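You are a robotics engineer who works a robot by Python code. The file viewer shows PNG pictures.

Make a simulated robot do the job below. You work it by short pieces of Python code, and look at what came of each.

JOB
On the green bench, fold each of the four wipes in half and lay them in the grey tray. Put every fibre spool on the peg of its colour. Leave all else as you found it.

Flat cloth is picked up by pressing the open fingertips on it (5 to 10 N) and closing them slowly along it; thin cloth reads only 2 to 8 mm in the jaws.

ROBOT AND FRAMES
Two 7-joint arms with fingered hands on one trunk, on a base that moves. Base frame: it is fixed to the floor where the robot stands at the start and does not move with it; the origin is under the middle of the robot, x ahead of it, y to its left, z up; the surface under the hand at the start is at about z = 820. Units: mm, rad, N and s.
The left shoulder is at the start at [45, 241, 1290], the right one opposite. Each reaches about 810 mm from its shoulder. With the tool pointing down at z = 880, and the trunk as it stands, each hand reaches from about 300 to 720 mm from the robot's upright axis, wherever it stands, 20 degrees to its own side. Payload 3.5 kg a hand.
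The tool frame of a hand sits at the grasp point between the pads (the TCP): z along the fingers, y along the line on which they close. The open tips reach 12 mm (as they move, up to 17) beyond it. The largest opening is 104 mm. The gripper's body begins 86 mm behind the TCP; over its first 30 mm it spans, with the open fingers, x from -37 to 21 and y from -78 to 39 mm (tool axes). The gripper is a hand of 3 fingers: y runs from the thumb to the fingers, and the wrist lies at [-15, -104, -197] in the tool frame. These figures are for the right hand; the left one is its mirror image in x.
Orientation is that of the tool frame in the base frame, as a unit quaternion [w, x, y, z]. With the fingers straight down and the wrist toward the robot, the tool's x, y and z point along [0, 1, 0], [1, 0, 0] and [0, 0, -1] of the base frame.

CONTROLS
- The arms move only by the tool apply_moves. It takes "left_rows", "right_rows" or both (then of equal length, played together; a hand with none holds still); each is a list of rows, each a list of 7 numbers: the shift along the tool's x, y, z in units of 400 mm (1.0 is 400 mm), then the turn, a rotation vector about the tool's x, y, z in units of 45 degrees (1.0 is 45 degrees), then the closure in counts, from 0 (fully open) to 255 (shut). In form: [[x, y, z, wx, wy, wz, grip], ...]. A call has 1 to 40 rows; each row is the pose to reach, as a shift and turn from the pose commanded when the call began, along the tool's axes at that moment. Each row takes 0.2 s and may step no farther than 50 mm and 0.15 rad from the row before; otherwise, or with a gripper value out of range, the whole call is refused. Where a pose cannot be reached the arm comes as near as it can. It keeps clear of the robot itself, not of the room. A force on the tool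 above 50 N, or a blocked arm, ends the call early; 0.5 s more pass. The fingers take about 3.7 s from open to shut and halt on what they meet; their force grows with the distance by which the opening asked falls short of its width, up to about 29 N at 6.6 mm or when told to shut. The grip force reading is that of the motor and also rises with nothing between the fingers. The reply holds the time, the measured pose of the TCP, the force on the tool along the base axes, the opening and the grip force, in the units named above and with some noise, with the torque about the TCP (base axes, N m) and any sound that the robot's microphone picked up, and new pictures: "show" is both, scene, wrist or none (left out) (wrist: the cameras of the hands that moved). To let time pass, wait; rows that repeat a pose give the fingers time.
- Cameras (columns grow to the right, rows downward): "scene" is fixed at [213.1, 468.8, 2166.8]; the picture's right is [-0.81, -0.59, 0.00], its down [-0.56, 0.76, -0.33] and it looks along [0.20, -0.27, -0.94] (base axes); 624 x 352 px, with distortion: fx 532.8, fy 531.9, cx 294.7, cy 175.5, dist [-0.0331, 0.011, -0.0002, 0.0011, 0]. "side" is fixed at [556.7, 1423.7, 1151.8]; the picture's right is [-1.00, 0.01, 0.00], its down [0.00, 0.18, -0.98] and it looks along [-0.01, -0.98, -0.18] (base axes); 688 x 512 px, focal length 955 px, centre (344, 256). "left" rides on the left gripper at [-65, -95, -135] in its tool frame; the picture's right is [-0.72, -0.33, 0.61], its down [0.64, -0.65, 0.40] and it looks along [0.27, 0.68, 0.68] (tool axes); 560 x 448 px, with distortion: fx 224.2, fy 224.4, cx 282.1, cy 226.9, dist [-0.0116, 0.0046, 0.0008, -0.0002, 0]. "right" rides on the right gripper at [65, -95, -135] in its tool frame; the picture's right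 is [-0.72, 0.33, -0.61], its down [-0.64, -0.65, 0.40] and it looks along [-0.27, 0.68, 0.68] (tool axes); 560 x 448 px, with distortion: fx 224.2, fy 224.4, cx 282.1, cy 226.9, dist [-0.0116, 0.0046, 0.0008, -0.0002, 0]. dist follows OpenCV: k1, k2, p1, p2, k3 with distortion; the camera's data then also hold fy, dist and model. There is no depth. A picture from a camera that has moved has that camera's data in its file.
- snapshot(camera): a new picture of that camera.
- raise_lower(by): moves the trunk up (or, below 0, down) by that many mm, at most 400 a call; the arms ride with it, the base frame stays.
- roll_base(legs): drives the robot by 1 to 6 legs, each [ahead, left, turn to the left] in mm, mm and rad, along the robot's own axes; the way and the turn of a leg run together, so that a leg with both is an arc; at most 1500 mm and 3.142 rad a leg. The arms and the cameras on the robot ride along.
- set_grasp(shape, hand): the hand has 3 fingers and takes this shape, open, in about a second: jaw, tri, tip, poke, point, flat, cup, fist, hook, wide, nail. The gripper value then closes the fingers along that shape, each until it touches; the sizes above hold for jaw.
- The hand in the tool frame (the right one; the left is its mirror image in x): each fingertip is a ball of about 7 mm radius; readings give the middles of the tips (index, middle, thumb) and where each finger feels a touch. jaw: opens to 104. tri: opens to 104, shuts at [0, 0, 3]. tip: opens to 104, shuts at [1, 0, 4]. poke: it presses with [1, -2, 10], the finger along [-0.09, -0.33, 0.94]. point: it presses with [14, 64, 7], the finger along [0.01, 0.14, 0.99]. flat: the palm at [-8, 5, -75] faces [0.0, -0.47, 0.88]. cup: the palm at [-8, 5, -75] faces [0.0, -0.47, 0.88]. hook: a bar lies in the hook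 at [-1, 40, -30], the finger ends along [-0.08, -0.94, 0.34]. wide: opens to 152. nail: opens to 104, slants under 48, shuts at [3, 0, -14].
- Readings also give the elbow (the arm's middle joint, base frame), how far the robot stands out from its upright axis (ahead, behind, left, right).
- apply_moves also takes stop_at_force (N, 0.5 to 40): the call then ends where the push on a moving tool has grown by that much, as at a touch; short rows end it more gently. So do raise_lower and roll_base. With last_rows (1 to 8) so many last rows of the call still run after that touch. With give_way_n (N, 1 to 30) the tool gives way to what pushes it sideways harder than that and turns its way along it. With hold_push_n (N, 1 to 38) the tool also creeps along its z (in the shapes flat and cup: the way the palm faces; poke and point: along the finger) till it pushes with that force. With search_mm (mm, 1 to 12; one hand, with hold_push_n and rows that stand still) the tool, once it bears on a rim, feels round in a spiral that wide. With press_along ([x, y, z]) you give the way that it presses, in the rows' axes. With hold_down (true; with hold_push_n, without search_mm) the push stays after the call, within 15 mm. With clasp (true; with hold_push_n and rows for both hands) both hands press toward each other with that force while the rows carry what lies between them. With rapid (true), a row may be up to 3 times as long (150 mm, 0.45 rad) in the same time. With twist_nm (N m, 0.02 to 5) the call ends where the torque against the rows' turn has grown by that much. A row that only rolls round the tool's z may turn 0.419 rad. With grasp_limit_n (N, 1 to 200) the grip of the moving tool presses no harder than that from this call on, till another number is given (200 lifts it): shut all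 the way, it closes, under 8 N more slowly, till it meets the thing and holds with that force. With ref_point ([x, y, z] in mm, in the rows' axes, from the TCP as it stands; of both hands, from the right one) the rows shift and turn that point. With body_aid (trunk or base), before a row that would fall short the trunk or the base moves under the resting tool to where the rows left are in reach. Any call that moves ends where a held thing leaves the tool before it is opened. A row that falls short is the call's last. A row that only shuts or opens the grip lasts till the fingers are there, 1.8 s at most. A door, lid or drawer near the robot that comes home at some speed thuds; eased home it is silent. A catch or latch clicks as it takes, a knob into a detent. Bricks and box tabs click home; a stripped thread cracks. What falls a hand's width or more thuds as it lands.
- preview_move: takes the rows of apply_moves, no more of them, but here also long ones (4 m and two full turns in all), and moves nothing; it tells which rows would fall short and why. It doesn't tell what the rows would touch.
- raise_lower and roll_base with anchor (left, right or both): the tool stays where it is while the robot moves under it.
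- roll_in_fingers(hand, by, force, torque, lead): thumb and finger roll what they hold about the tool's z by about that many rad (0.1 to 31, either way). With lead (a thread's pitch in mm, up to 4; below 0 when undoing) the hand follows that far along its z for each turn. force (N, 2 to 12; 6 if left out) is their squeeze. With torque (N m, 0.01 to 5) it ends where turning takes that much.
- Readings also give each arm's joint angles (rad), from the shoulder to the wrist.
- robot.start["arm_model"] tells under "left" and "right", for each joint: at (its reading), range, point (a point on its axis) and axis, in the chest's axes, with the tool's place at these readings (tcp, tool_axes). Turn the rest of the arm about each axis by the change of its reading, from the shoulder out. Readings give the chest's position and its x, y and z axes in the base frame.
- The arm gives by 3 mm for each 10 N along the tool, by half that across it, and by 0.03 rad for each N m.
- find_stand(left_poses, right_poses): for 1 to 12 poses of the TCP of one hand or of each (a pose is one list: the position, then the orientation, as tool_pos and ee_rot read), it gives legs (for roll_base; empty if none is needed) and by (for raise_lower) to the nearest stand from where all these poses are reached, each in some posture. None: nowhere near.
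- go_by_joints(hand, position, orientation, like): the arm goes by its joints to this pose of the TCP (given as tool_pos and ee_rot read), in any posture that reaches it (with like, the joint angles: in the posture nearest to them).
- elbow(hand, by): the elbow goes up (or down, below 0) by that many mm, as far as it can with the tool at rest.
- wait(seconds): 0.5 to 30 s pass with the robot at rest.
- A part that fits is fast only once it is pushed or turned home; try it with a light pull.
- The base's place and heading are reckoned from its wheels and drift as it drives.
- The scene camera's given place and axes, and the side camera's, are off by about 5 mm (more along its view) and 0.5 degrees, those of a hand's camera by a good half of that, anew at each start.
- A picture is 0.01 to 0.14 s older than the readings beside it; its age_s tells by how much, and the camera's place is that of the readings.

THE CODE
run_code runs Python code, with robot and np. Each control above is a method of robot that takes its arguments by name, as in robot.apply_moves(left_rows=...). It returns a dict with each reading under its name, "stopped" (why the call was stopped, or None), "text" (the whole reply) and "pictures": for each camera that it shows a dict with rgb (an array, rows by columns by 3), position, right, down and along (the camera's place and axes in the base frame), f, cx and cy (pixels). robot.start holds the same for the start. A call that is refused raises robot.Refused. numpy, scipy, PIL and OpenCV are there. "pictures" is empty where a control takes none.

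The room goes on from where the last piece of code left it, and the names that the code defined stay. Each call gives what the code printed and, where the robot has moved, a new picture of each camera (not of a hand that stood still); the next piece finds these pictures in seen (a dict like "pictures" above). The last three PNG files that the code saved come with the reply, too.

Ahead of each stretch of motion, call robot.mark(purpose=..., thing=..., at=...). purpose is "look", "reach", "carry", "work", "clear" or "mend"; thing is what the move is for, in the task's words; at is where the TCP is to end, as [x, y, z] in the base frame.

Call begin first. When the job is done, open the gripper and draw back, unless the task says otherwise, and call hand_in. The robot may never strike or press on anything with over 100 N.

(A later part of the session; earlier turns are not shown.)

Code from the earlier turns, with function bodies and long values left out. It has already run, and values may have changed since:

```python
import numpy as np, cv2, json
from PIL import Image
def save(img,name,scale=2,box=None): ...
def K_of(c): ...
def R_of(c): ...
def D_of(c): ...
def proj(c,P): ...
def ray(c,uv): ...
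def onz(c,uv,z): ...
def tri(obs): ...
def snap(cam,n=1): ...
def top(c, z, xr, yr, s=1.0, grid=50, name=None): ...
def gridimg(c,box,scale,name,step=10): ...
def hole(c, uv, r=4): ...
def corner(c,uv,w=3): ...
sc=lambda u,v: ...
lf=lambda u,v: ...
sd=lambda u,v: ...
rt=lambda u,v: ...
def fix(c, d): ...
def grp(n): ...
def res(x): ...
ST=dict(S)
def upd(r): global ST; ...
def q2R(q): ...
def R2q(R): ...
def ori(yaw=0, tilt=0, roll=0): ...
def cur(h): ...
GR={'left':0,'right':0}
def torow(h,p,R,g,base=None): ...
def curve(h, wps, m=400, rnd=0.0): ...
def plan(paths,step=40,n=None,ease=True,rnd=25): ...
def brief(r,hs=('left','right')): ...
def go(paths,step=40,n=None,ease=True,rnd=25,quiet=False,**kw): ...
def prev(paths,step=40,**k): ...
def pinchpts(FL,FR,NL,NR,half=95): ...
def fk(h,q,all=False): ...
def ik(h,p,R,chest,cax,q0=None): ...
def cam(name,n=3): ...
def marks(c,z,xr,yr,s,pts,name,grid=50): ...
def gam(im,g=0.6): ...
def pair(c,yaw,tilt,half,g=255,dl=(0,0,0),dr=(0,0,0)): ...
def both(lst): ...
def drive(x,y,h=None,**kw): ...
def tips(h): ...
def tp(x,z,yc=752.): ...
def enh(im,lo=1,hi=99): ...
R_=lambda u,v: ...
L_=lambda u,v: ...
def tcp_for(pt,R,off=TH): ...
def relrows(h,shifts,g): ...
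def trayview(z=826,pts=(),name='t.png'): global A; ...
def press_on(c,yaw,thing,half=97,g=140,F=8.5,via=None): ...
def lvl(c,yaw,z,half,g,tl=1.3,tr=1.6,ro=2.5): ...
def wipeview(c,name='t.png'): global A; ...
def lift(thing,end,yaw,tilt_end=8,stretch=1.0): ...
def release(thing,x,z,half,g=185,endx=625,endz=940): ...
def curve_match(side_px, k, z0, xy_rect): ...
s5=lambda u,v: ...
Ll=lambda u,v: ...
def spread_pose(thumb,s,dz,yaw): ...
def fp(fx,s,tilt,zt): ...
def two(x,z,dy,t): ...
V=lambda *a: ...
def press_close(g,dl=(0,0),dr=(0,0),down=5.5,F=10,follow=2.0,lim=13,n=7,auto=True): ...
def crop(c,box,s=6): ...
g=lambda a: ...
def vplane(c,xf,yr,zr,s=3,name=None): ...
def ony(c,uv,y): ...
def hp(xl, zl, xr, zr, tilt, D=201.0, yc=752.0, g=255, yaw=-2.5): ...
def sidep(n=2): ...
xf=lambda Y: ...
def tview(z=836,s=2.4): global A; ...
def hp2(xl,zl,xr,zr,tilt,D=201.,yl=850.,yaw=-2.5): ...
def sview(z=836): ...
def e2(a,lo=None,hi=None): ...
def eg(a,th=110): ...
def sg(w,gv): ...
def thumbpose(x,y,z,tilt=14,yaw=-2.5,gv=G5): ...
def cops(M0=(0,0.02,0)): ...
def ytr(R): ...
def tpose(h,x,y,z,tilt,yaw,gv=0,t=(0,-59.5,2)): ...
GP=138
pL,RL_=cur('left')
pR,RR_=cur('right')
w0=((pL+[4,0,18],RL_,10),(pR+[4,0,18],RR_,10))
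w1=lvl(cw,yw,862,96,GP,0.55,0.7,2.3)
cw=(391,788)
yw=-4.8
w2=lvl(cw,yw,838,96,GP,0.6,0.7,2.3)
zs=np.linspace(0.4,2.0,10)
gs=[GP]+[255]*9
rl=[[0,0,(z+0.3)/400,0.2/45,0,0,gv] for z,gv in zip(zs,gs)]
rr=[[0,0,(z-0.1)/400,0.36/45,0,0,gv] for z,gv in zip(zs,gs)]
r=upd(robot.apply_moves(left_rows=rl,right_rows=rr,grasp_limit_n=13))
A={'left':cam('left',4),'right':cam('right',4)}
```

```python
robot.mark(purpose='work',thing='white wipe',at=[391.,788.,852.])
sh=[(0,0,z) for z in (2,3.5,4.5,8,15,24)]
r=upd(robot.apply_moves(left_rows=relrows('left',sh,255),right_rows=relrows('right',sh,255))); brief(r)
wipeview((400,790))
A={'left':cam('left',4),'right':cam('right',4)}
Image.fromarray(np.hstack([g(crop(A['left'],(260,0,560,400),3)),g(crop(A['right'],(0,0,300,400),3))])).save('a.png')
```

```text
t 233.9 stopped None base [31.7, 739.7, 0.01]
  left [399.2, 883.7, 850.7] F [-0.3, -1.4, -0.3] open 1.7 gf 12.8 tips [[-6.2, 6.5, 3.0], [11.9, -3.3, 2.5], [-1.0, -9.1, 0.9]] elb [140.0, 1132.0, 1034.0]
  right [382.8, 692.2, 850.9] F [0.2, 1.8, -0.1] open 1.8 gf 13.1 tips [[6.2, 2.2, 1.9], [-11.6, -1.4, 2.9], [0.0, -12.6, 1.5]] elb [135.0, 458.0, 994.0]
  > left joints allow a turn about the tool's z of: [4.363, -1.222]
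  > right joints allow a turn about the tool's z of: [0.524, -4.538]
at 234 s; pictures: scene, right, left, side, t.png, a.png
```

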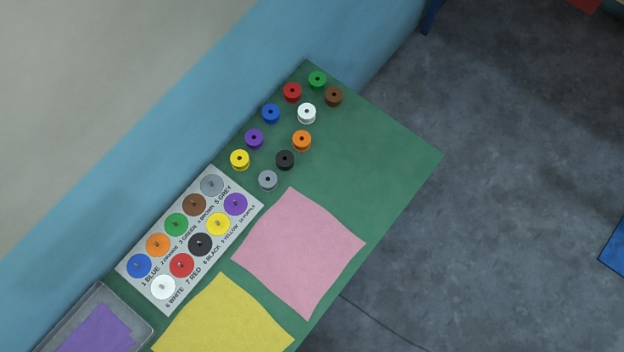

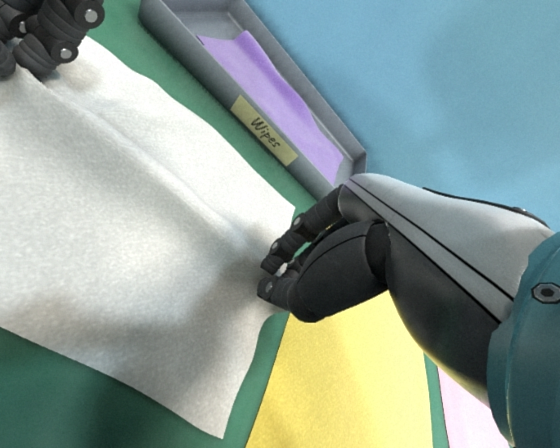

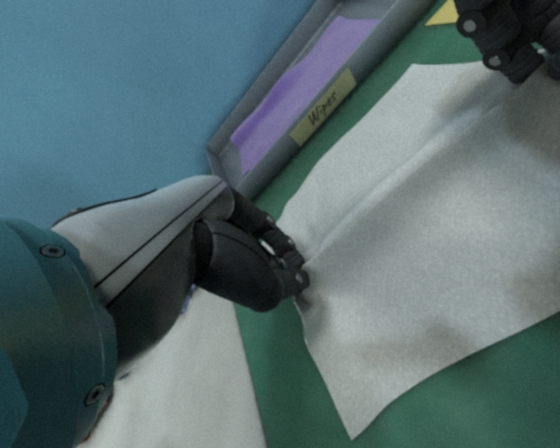

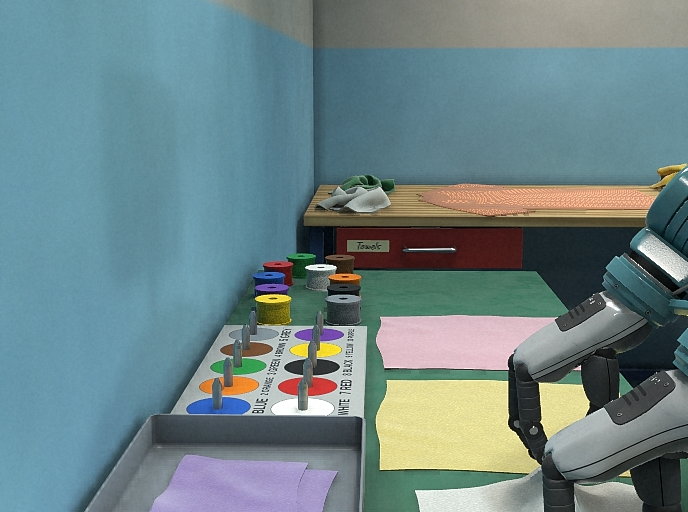

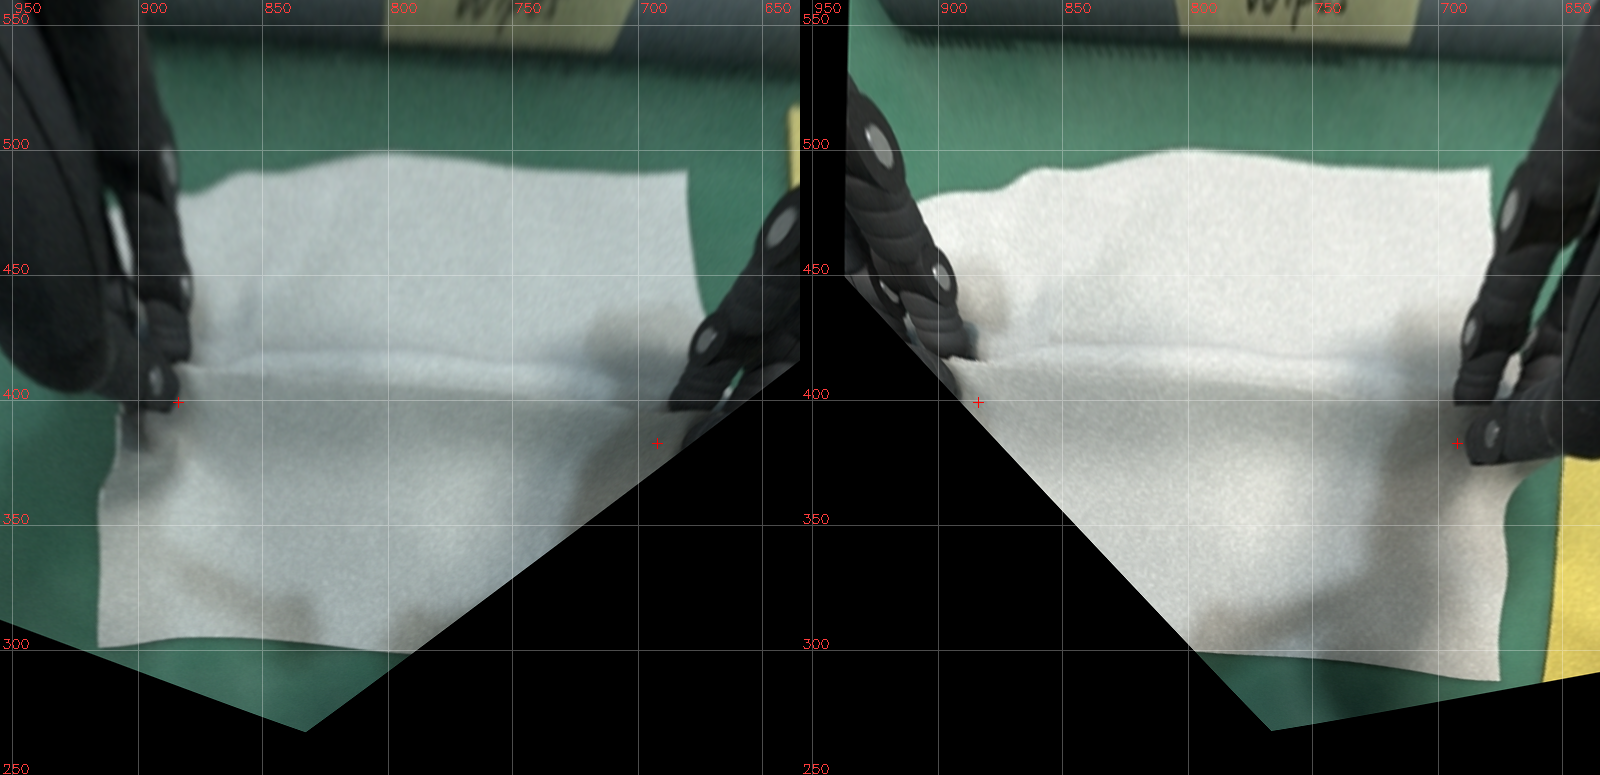

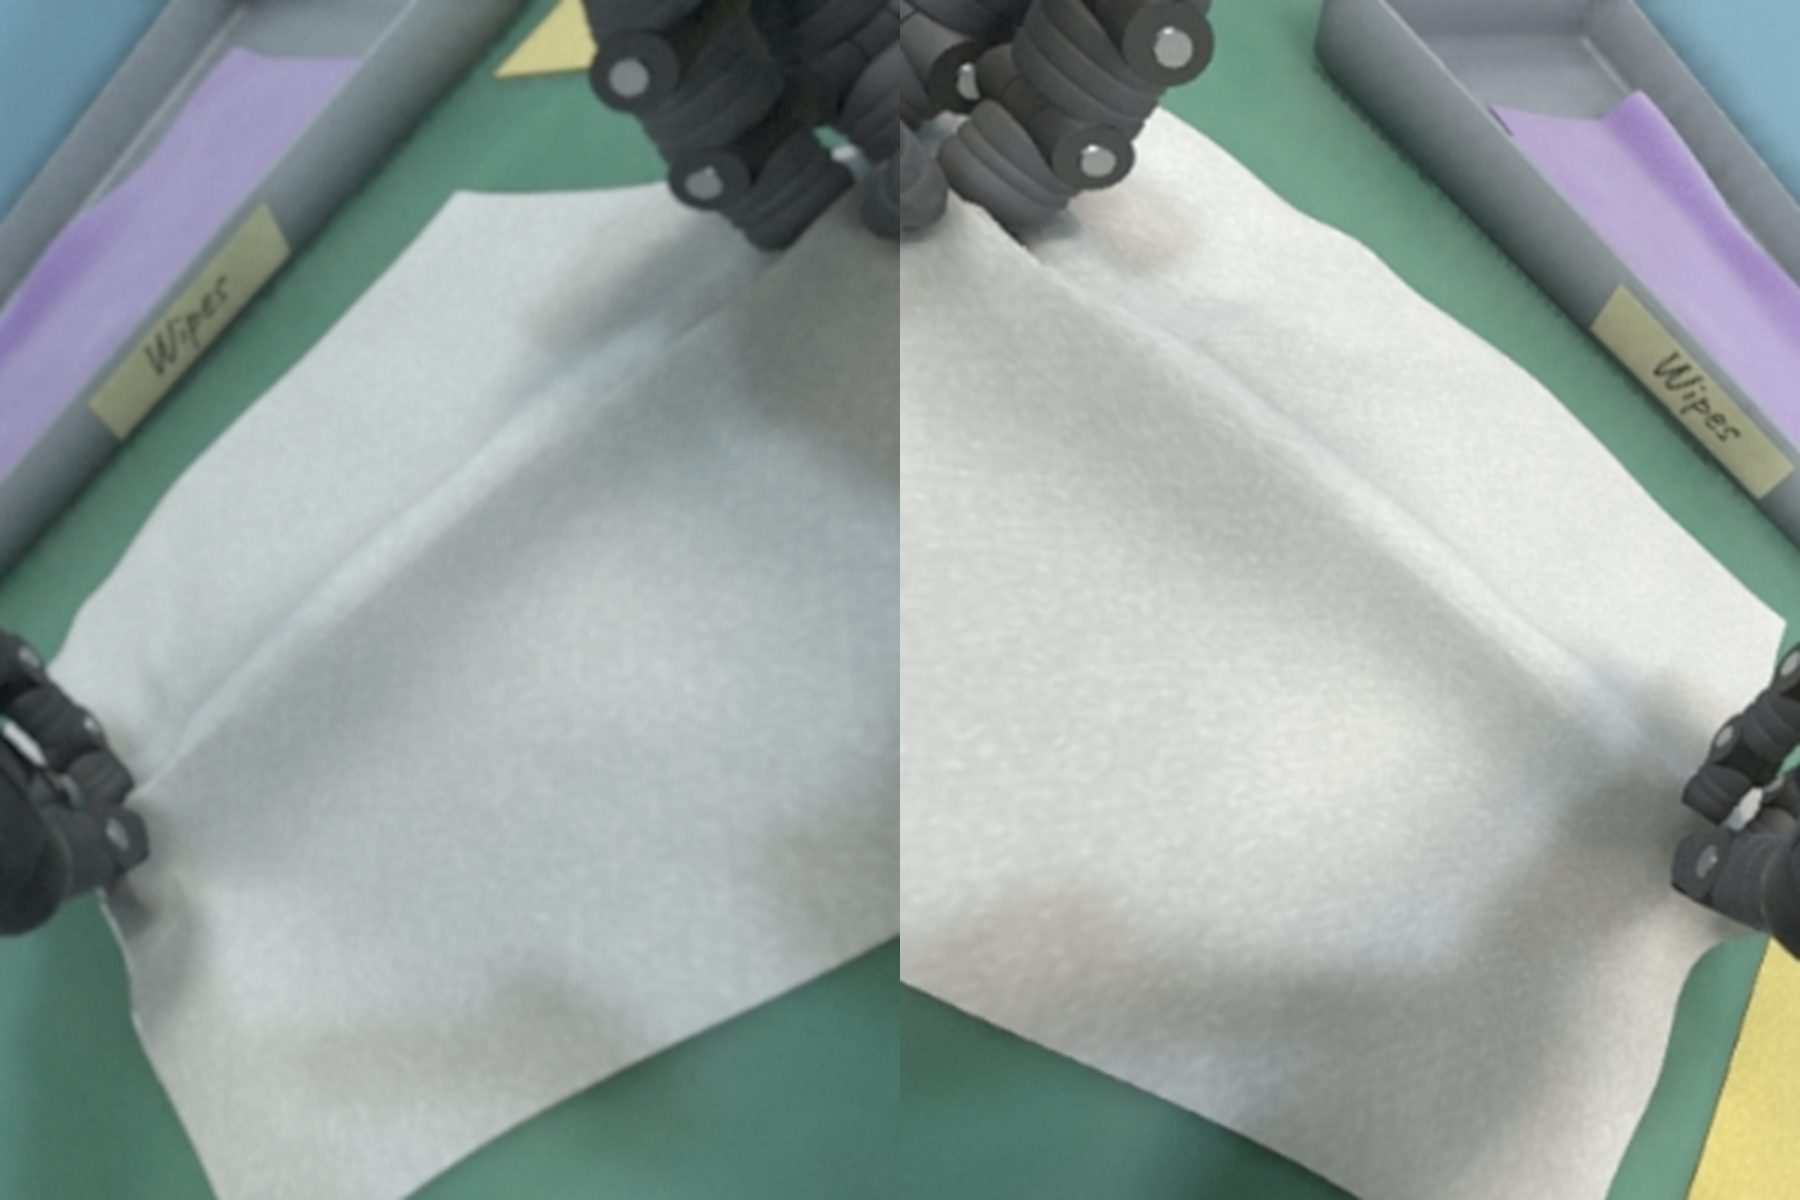

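```python
robot.mark(purpose='carry',thing='white wipe',at=tp(690,972))
pL,RL_=cur('left'); pR,RR_=cur('right'); half=np.linalg.norm((pL-pR)[:2])/2-0.5; print(half)
path=[pair([392,788,935],-4.8,2,half),pair([440,780,992],-3.5,8,half),pair(tp(600,995),-2.5,20,half),pair(tp(692,975),-2.5,26,half)]
r=go(both(path),step=28,rnd=25)
SD=sidep(3); Image.fromarray(g(crop(SD,(0,200,400,512),4))).save('b.png')
A={'left':cam('left',3),'right':cam('right',3)}
xf=lambda Y: 692+(Y-752)*0.044
Image.fromarray(g(np.hstack([vplane(A[k],xf,(590,910),(810,1010),2.5) for k in('left','right')]))).save('a.png')
```

```text
95.60048126830583
t 238.4 stopped None base [31.7, 739.7, 0.01]
  left [696.3, 845.5, 974.5] F [-0.8, 0.1, -0.9] open 0.0 gf 13.0 tips [[-5.8, 6.4, 4.8], [11.1, -5.9, 2.1], [-0.6, -6.9, 1.3]] elb [290.0, 1031.0, 1082.0]
  right [688.1, 654.0, 975.1] F [-0.6, 2.4, 0.1] open 1.8 gf 13.6 tips [[6.2, 2.2, 1.9], [-11.6, -1.4, 2.9], [0.0, -12.6, 1.5]] elb [285.0, 481.0, 1067.0]
  > left joints allow a turn about the tool's z of: [0.873, -1.396]
  > right joints allow a turn about the tool's z of: [1.396, -1.92]
at 239 s; pictures: scene, right, left, side, b.png, a.png
```

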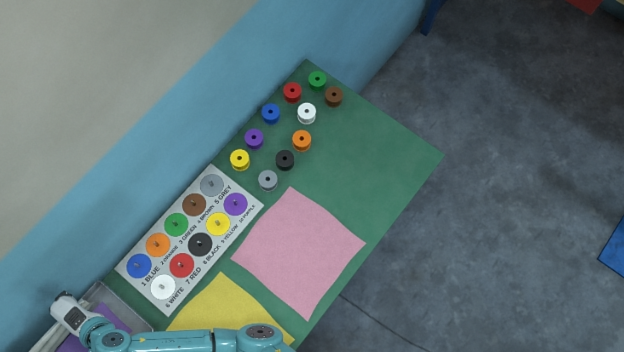

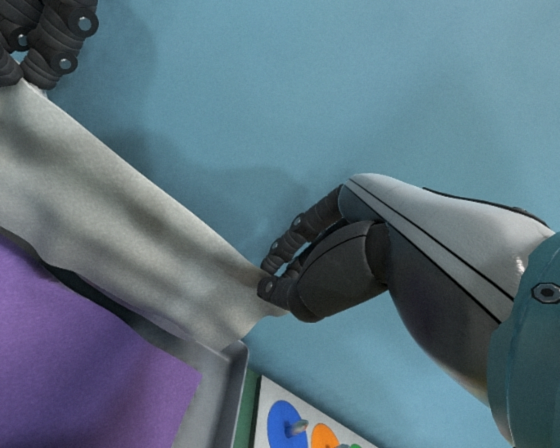

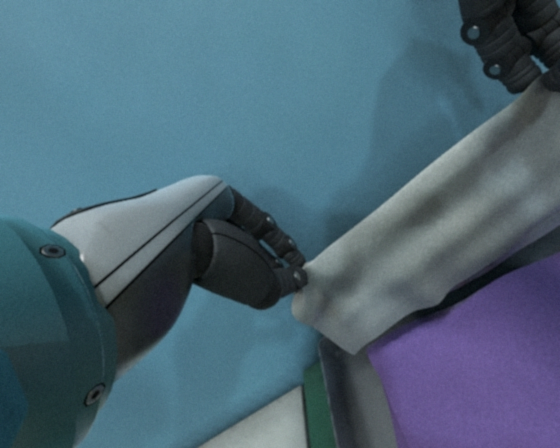

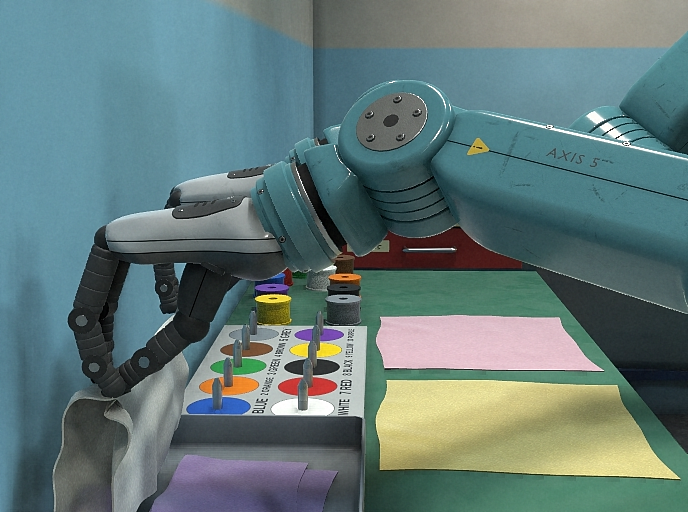

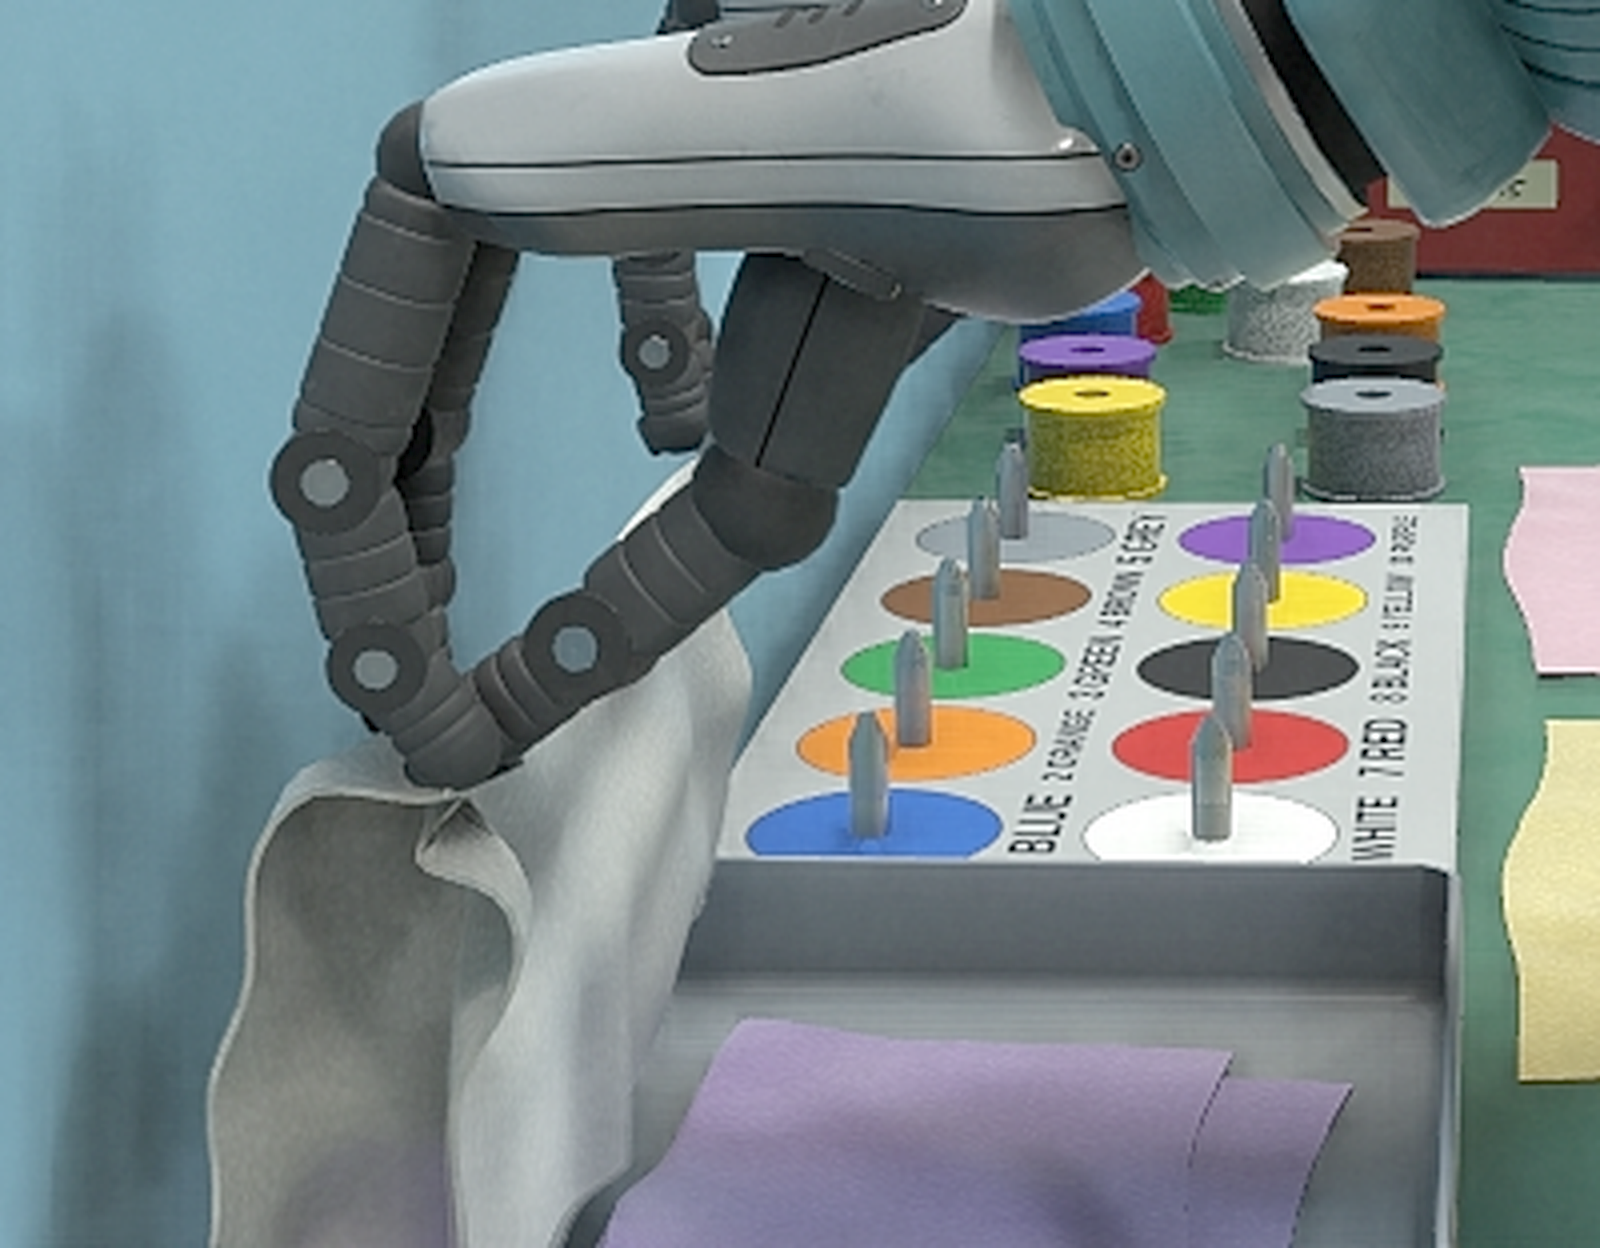

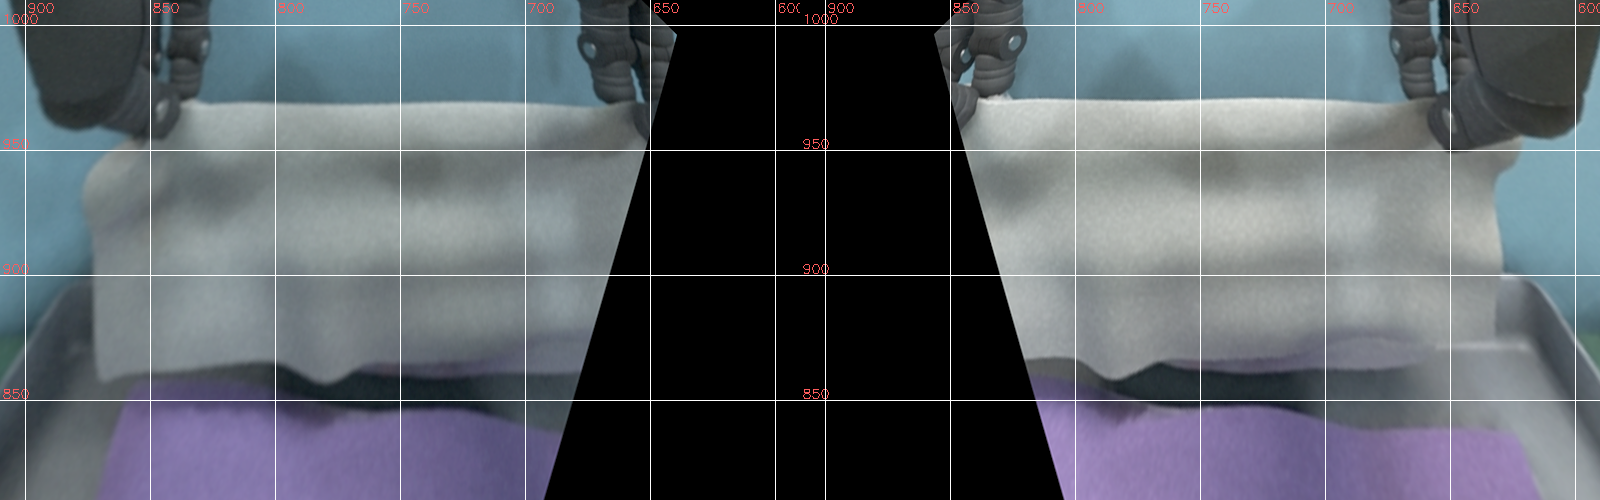

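```python
robot.mark(purpose='carry',thing='white wipe',at=tp(586,849))
path=[pair(tp(700,954),-2.5,27,half),pair(tp(697,940),-2.5,27,half),pair(tp(657,893),-2.5,23,half),pair(tp(612,860),-2.5,16,half),pair(tp(586,849),-2.5,10,half)]
r=go(both(path),step=18,rnd=10)
tview()
A={'left':cam('left',6),'right':cam('right',6)}
Image.fromarray(np.hstack([eg(crop(A['left'],(260,0,560,400),3),70),eg(crop(A['right'],(0,0,300,400),3))])).save('b.png')
```

```text
t 242.1 stopped None base [31.7, 739.7, 0.01]
  left [590.3, 850.0, 848.5] F [0.2, -0.2, -0.4] open 0.0 gf 12.9 tips [[-5.8, 6.4, 4.8], [10.6, -4.4, 0.4], [-0.6, -6.9, 1.3]] elb [239.0, 1050.0, 1043.0]
  right [581.5, 659.2, 849.1] F [0.4, 1.5, -0.1] open 1.8 gf 12.8 tips [[6.2, 2.2, 1.9], [-11.6, -1.4, 2.9], [-0.2, -11.8, 1.9]] elb [230.0, 470.0, 1027.0]
  > left joints allow a turn about the tool's z of: [1.745, -1.571]
  > right joints allow a turn about the tool's z of: [1.047, -2.094]
at 242 s; pictures: scene, right, left, side, a.png, t.png, b.png
```

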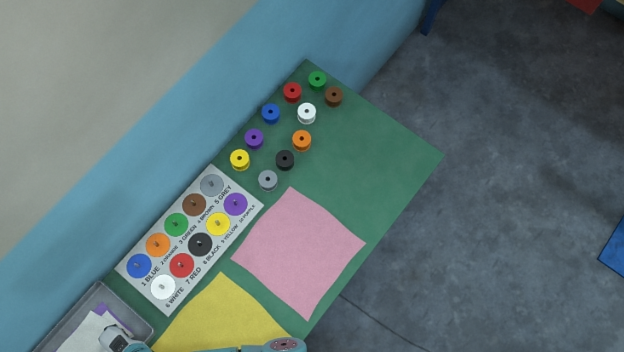

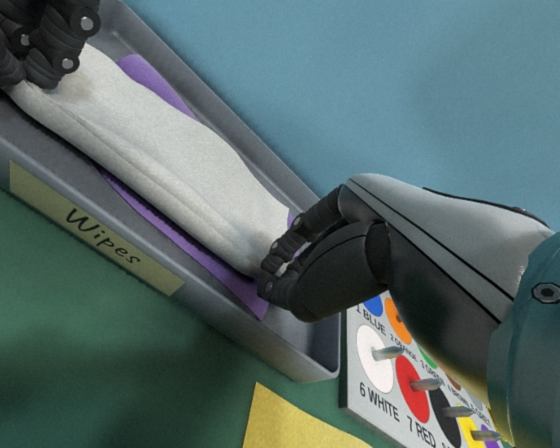

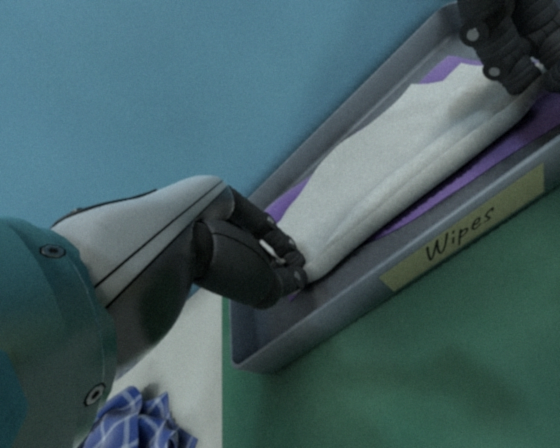

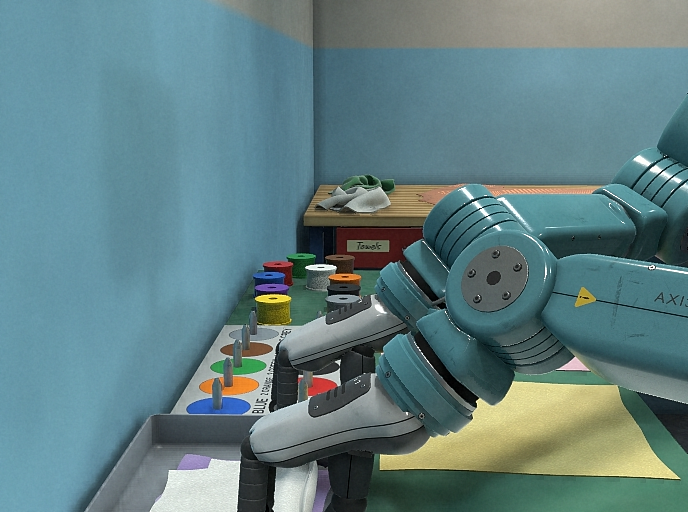

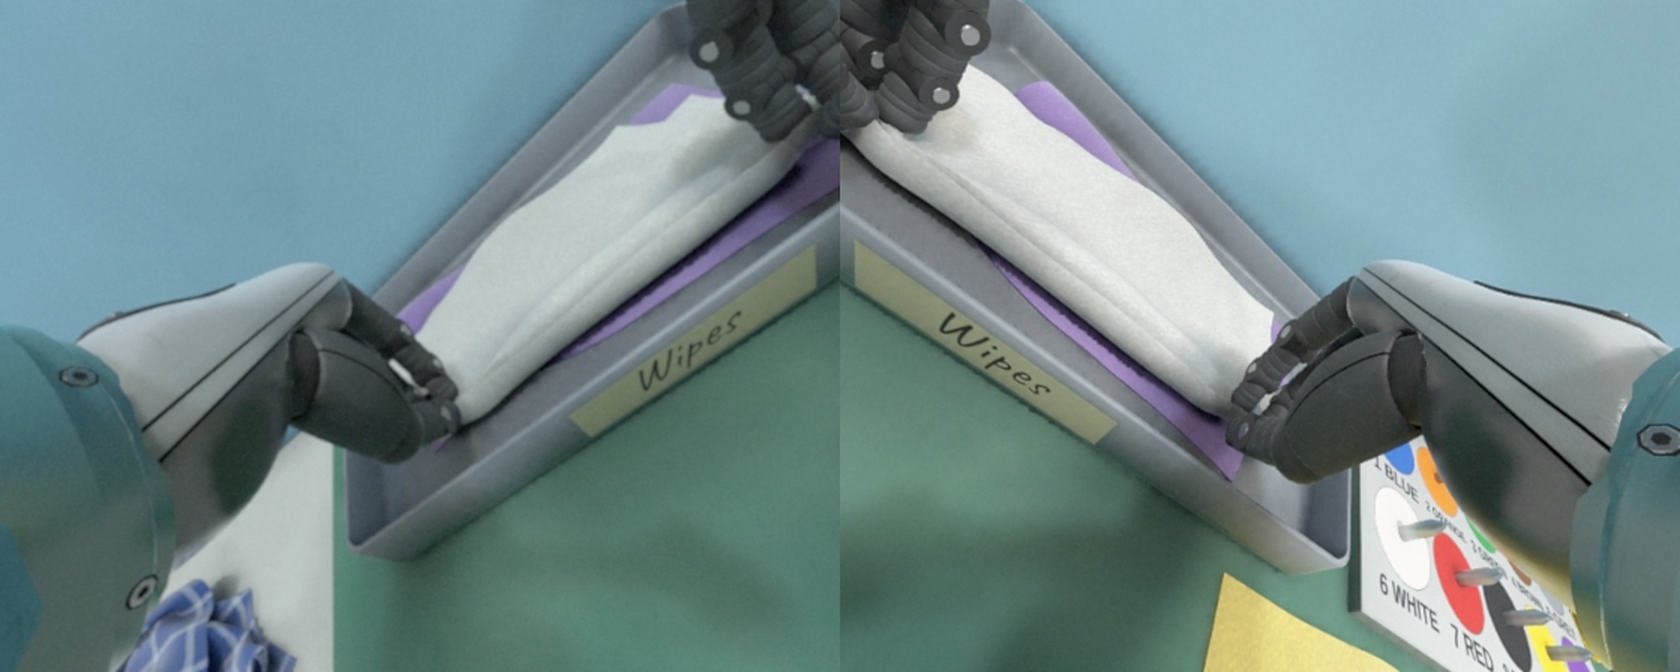

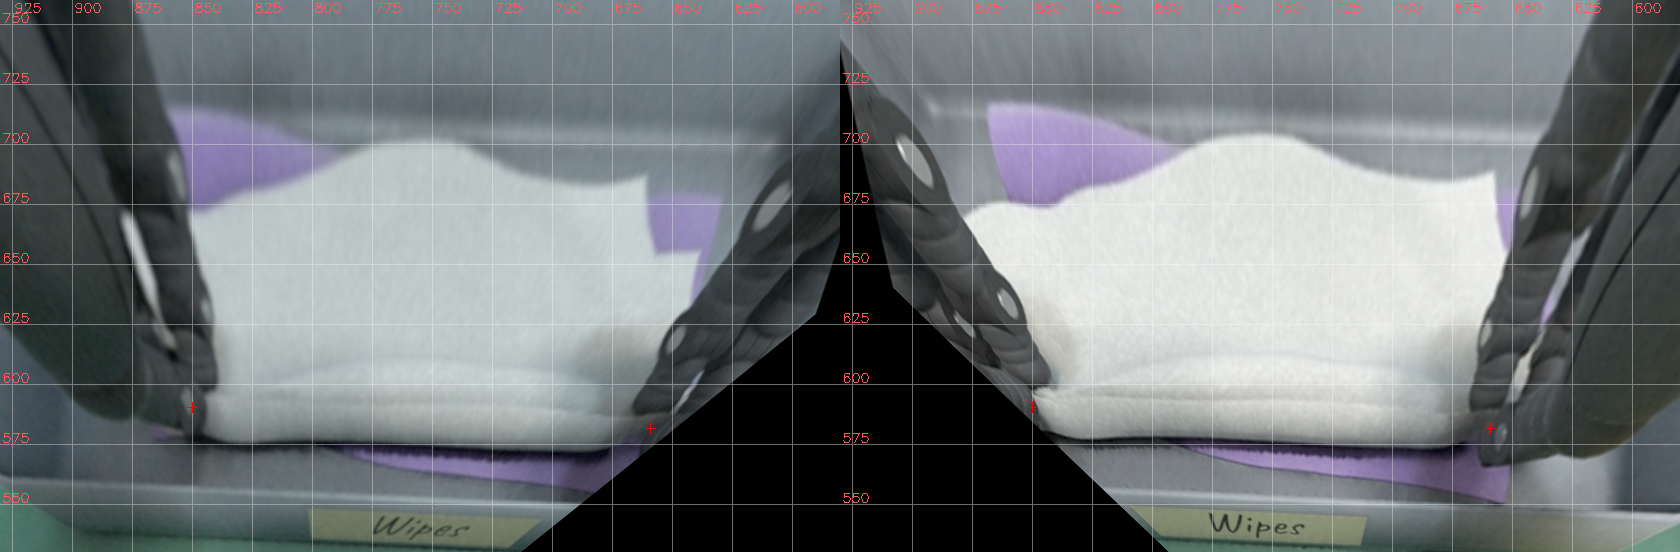

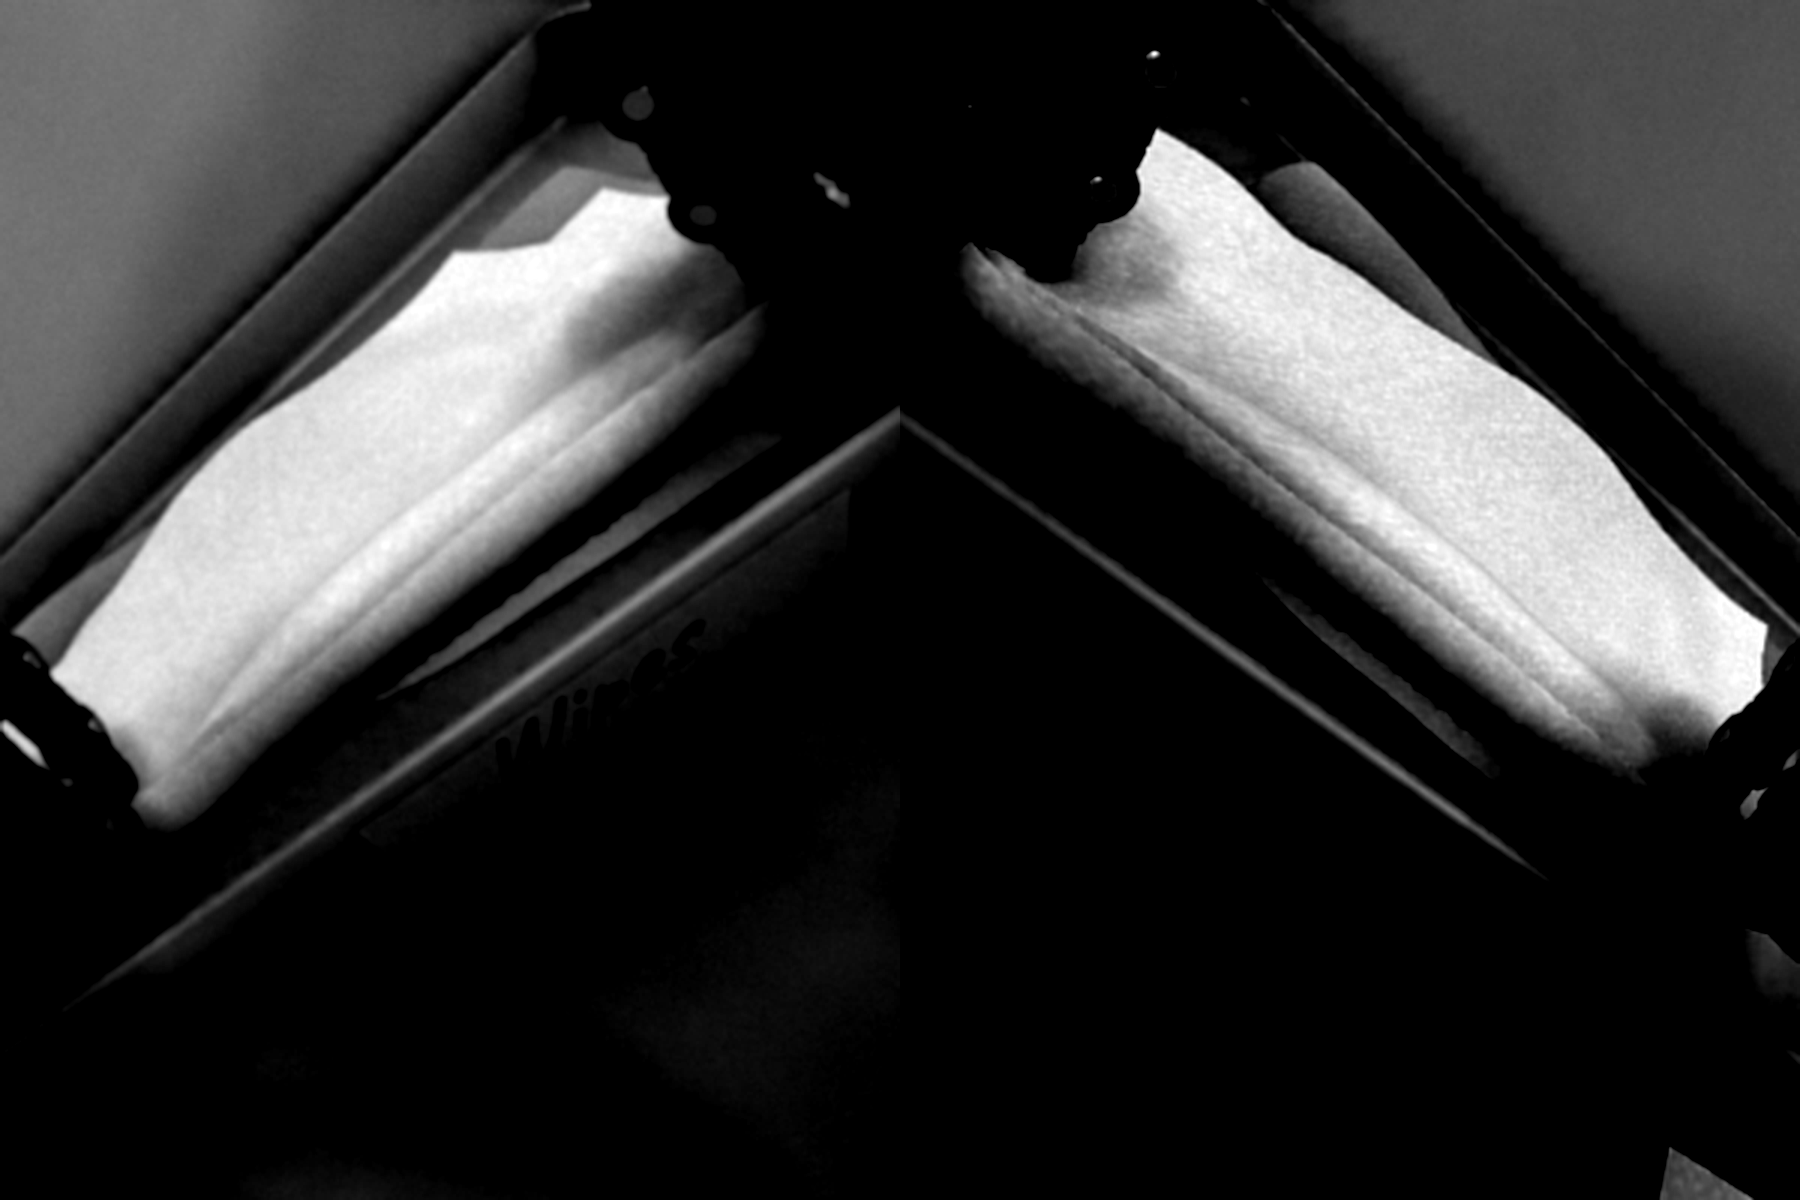

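```python
a,b=pair(tp(574,843),-2.5,6,half,dl=(2,0,0),dr=(-2,0,0))
r=go(both([(a,b)]),n=3,ease=False)
robot.mark(purpose='clear',thing='white wipe',at=tp(560,930))
G10=205; GR.update(left=G10,right=G10)
p0,R0=cur('left')
rows={h:[torow(h,cur(h)[0]+[4,0,3],cur(h)[1],G10)] for h in('left','right')}
rr,_=plan(both([pair(tp(579,852),-2.5,5,half,G10),pair(tp(578,875),-2.5,4,half,G10),pair(tp(560,930),-2.5,4,half,G10)]),step=22,rnd=8)
first={h:[[0,0,0,0,0,0,228.]] for h in rows}
r=upd(robot.apply_moves(left_rows=first['left']+rr['left_rows'],right_rows=first['right']+rr['right_rows'])); brief(r)
tview(); 
A={'left':cam('left',6),'right':cam('right',6)}
Image.fromarray(g(crop(sidep(3),(100,380,400,512),5))).save('b.png')
```

```text
t 243.2 stopped None base [31.7, 739.7, 0.01]
  left [580.3, 850.6, 843.4] F [0.3, -1.1, 0.3] open 0.0 gf 12.7 tips [[-5.8, 6.4, 4.8], [10.6, -4.4, 0.4], [-0.6, -6.9, 1.3]] elb [242.0, 1049.0, 1045.0]
  right [568.8, 659.1, 843.3] F [2.7, 0.7, 0.9] open 1.3 gf 12.9 tips [[5.3, 2.5, 1.7], [-11.6, -1.4, 2.9], [-0.2, -11.8, 1.9]] elb [229.0, 470.0, 1027.0]
  > left joints allow a turn about the tool's z of: [1.745, -1.571]
  > right joints allow a turn about the tool's z of: [1.047, -1.92]
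t 245.9 stopped None base [31.7, 739.7, 0.01]
  left [564.1, 851.9, 930.1] F [0.1, 0.2, -0.2] open 21.7 gf 0.1 tips [[-6.4, 17.0, 4.1], [10.8, 18.3, 3.7], [0.3, -17.1, 2.5]] elb [254.0, 1067.0, 1060.0]
  right [555.2, 659.1, 929.0] F [-0.2, 0.4, -0.4] open 20.2 gf 0.0 tips [[5.9, 16.7, 4.2], [-11.6, 17.3, 4.8], [-0.6, -19.0, 2.6]] elb [252.1, 452.0, 1044.0]
  > left joints allow a turn about the tool's z of: [2.269, -2.094]
  > right joints allow a turn about the tool's z of: [1.92, -2.443]
at 246 s; pictures: scene, right, left, side, a.png, t.png, b.png
```

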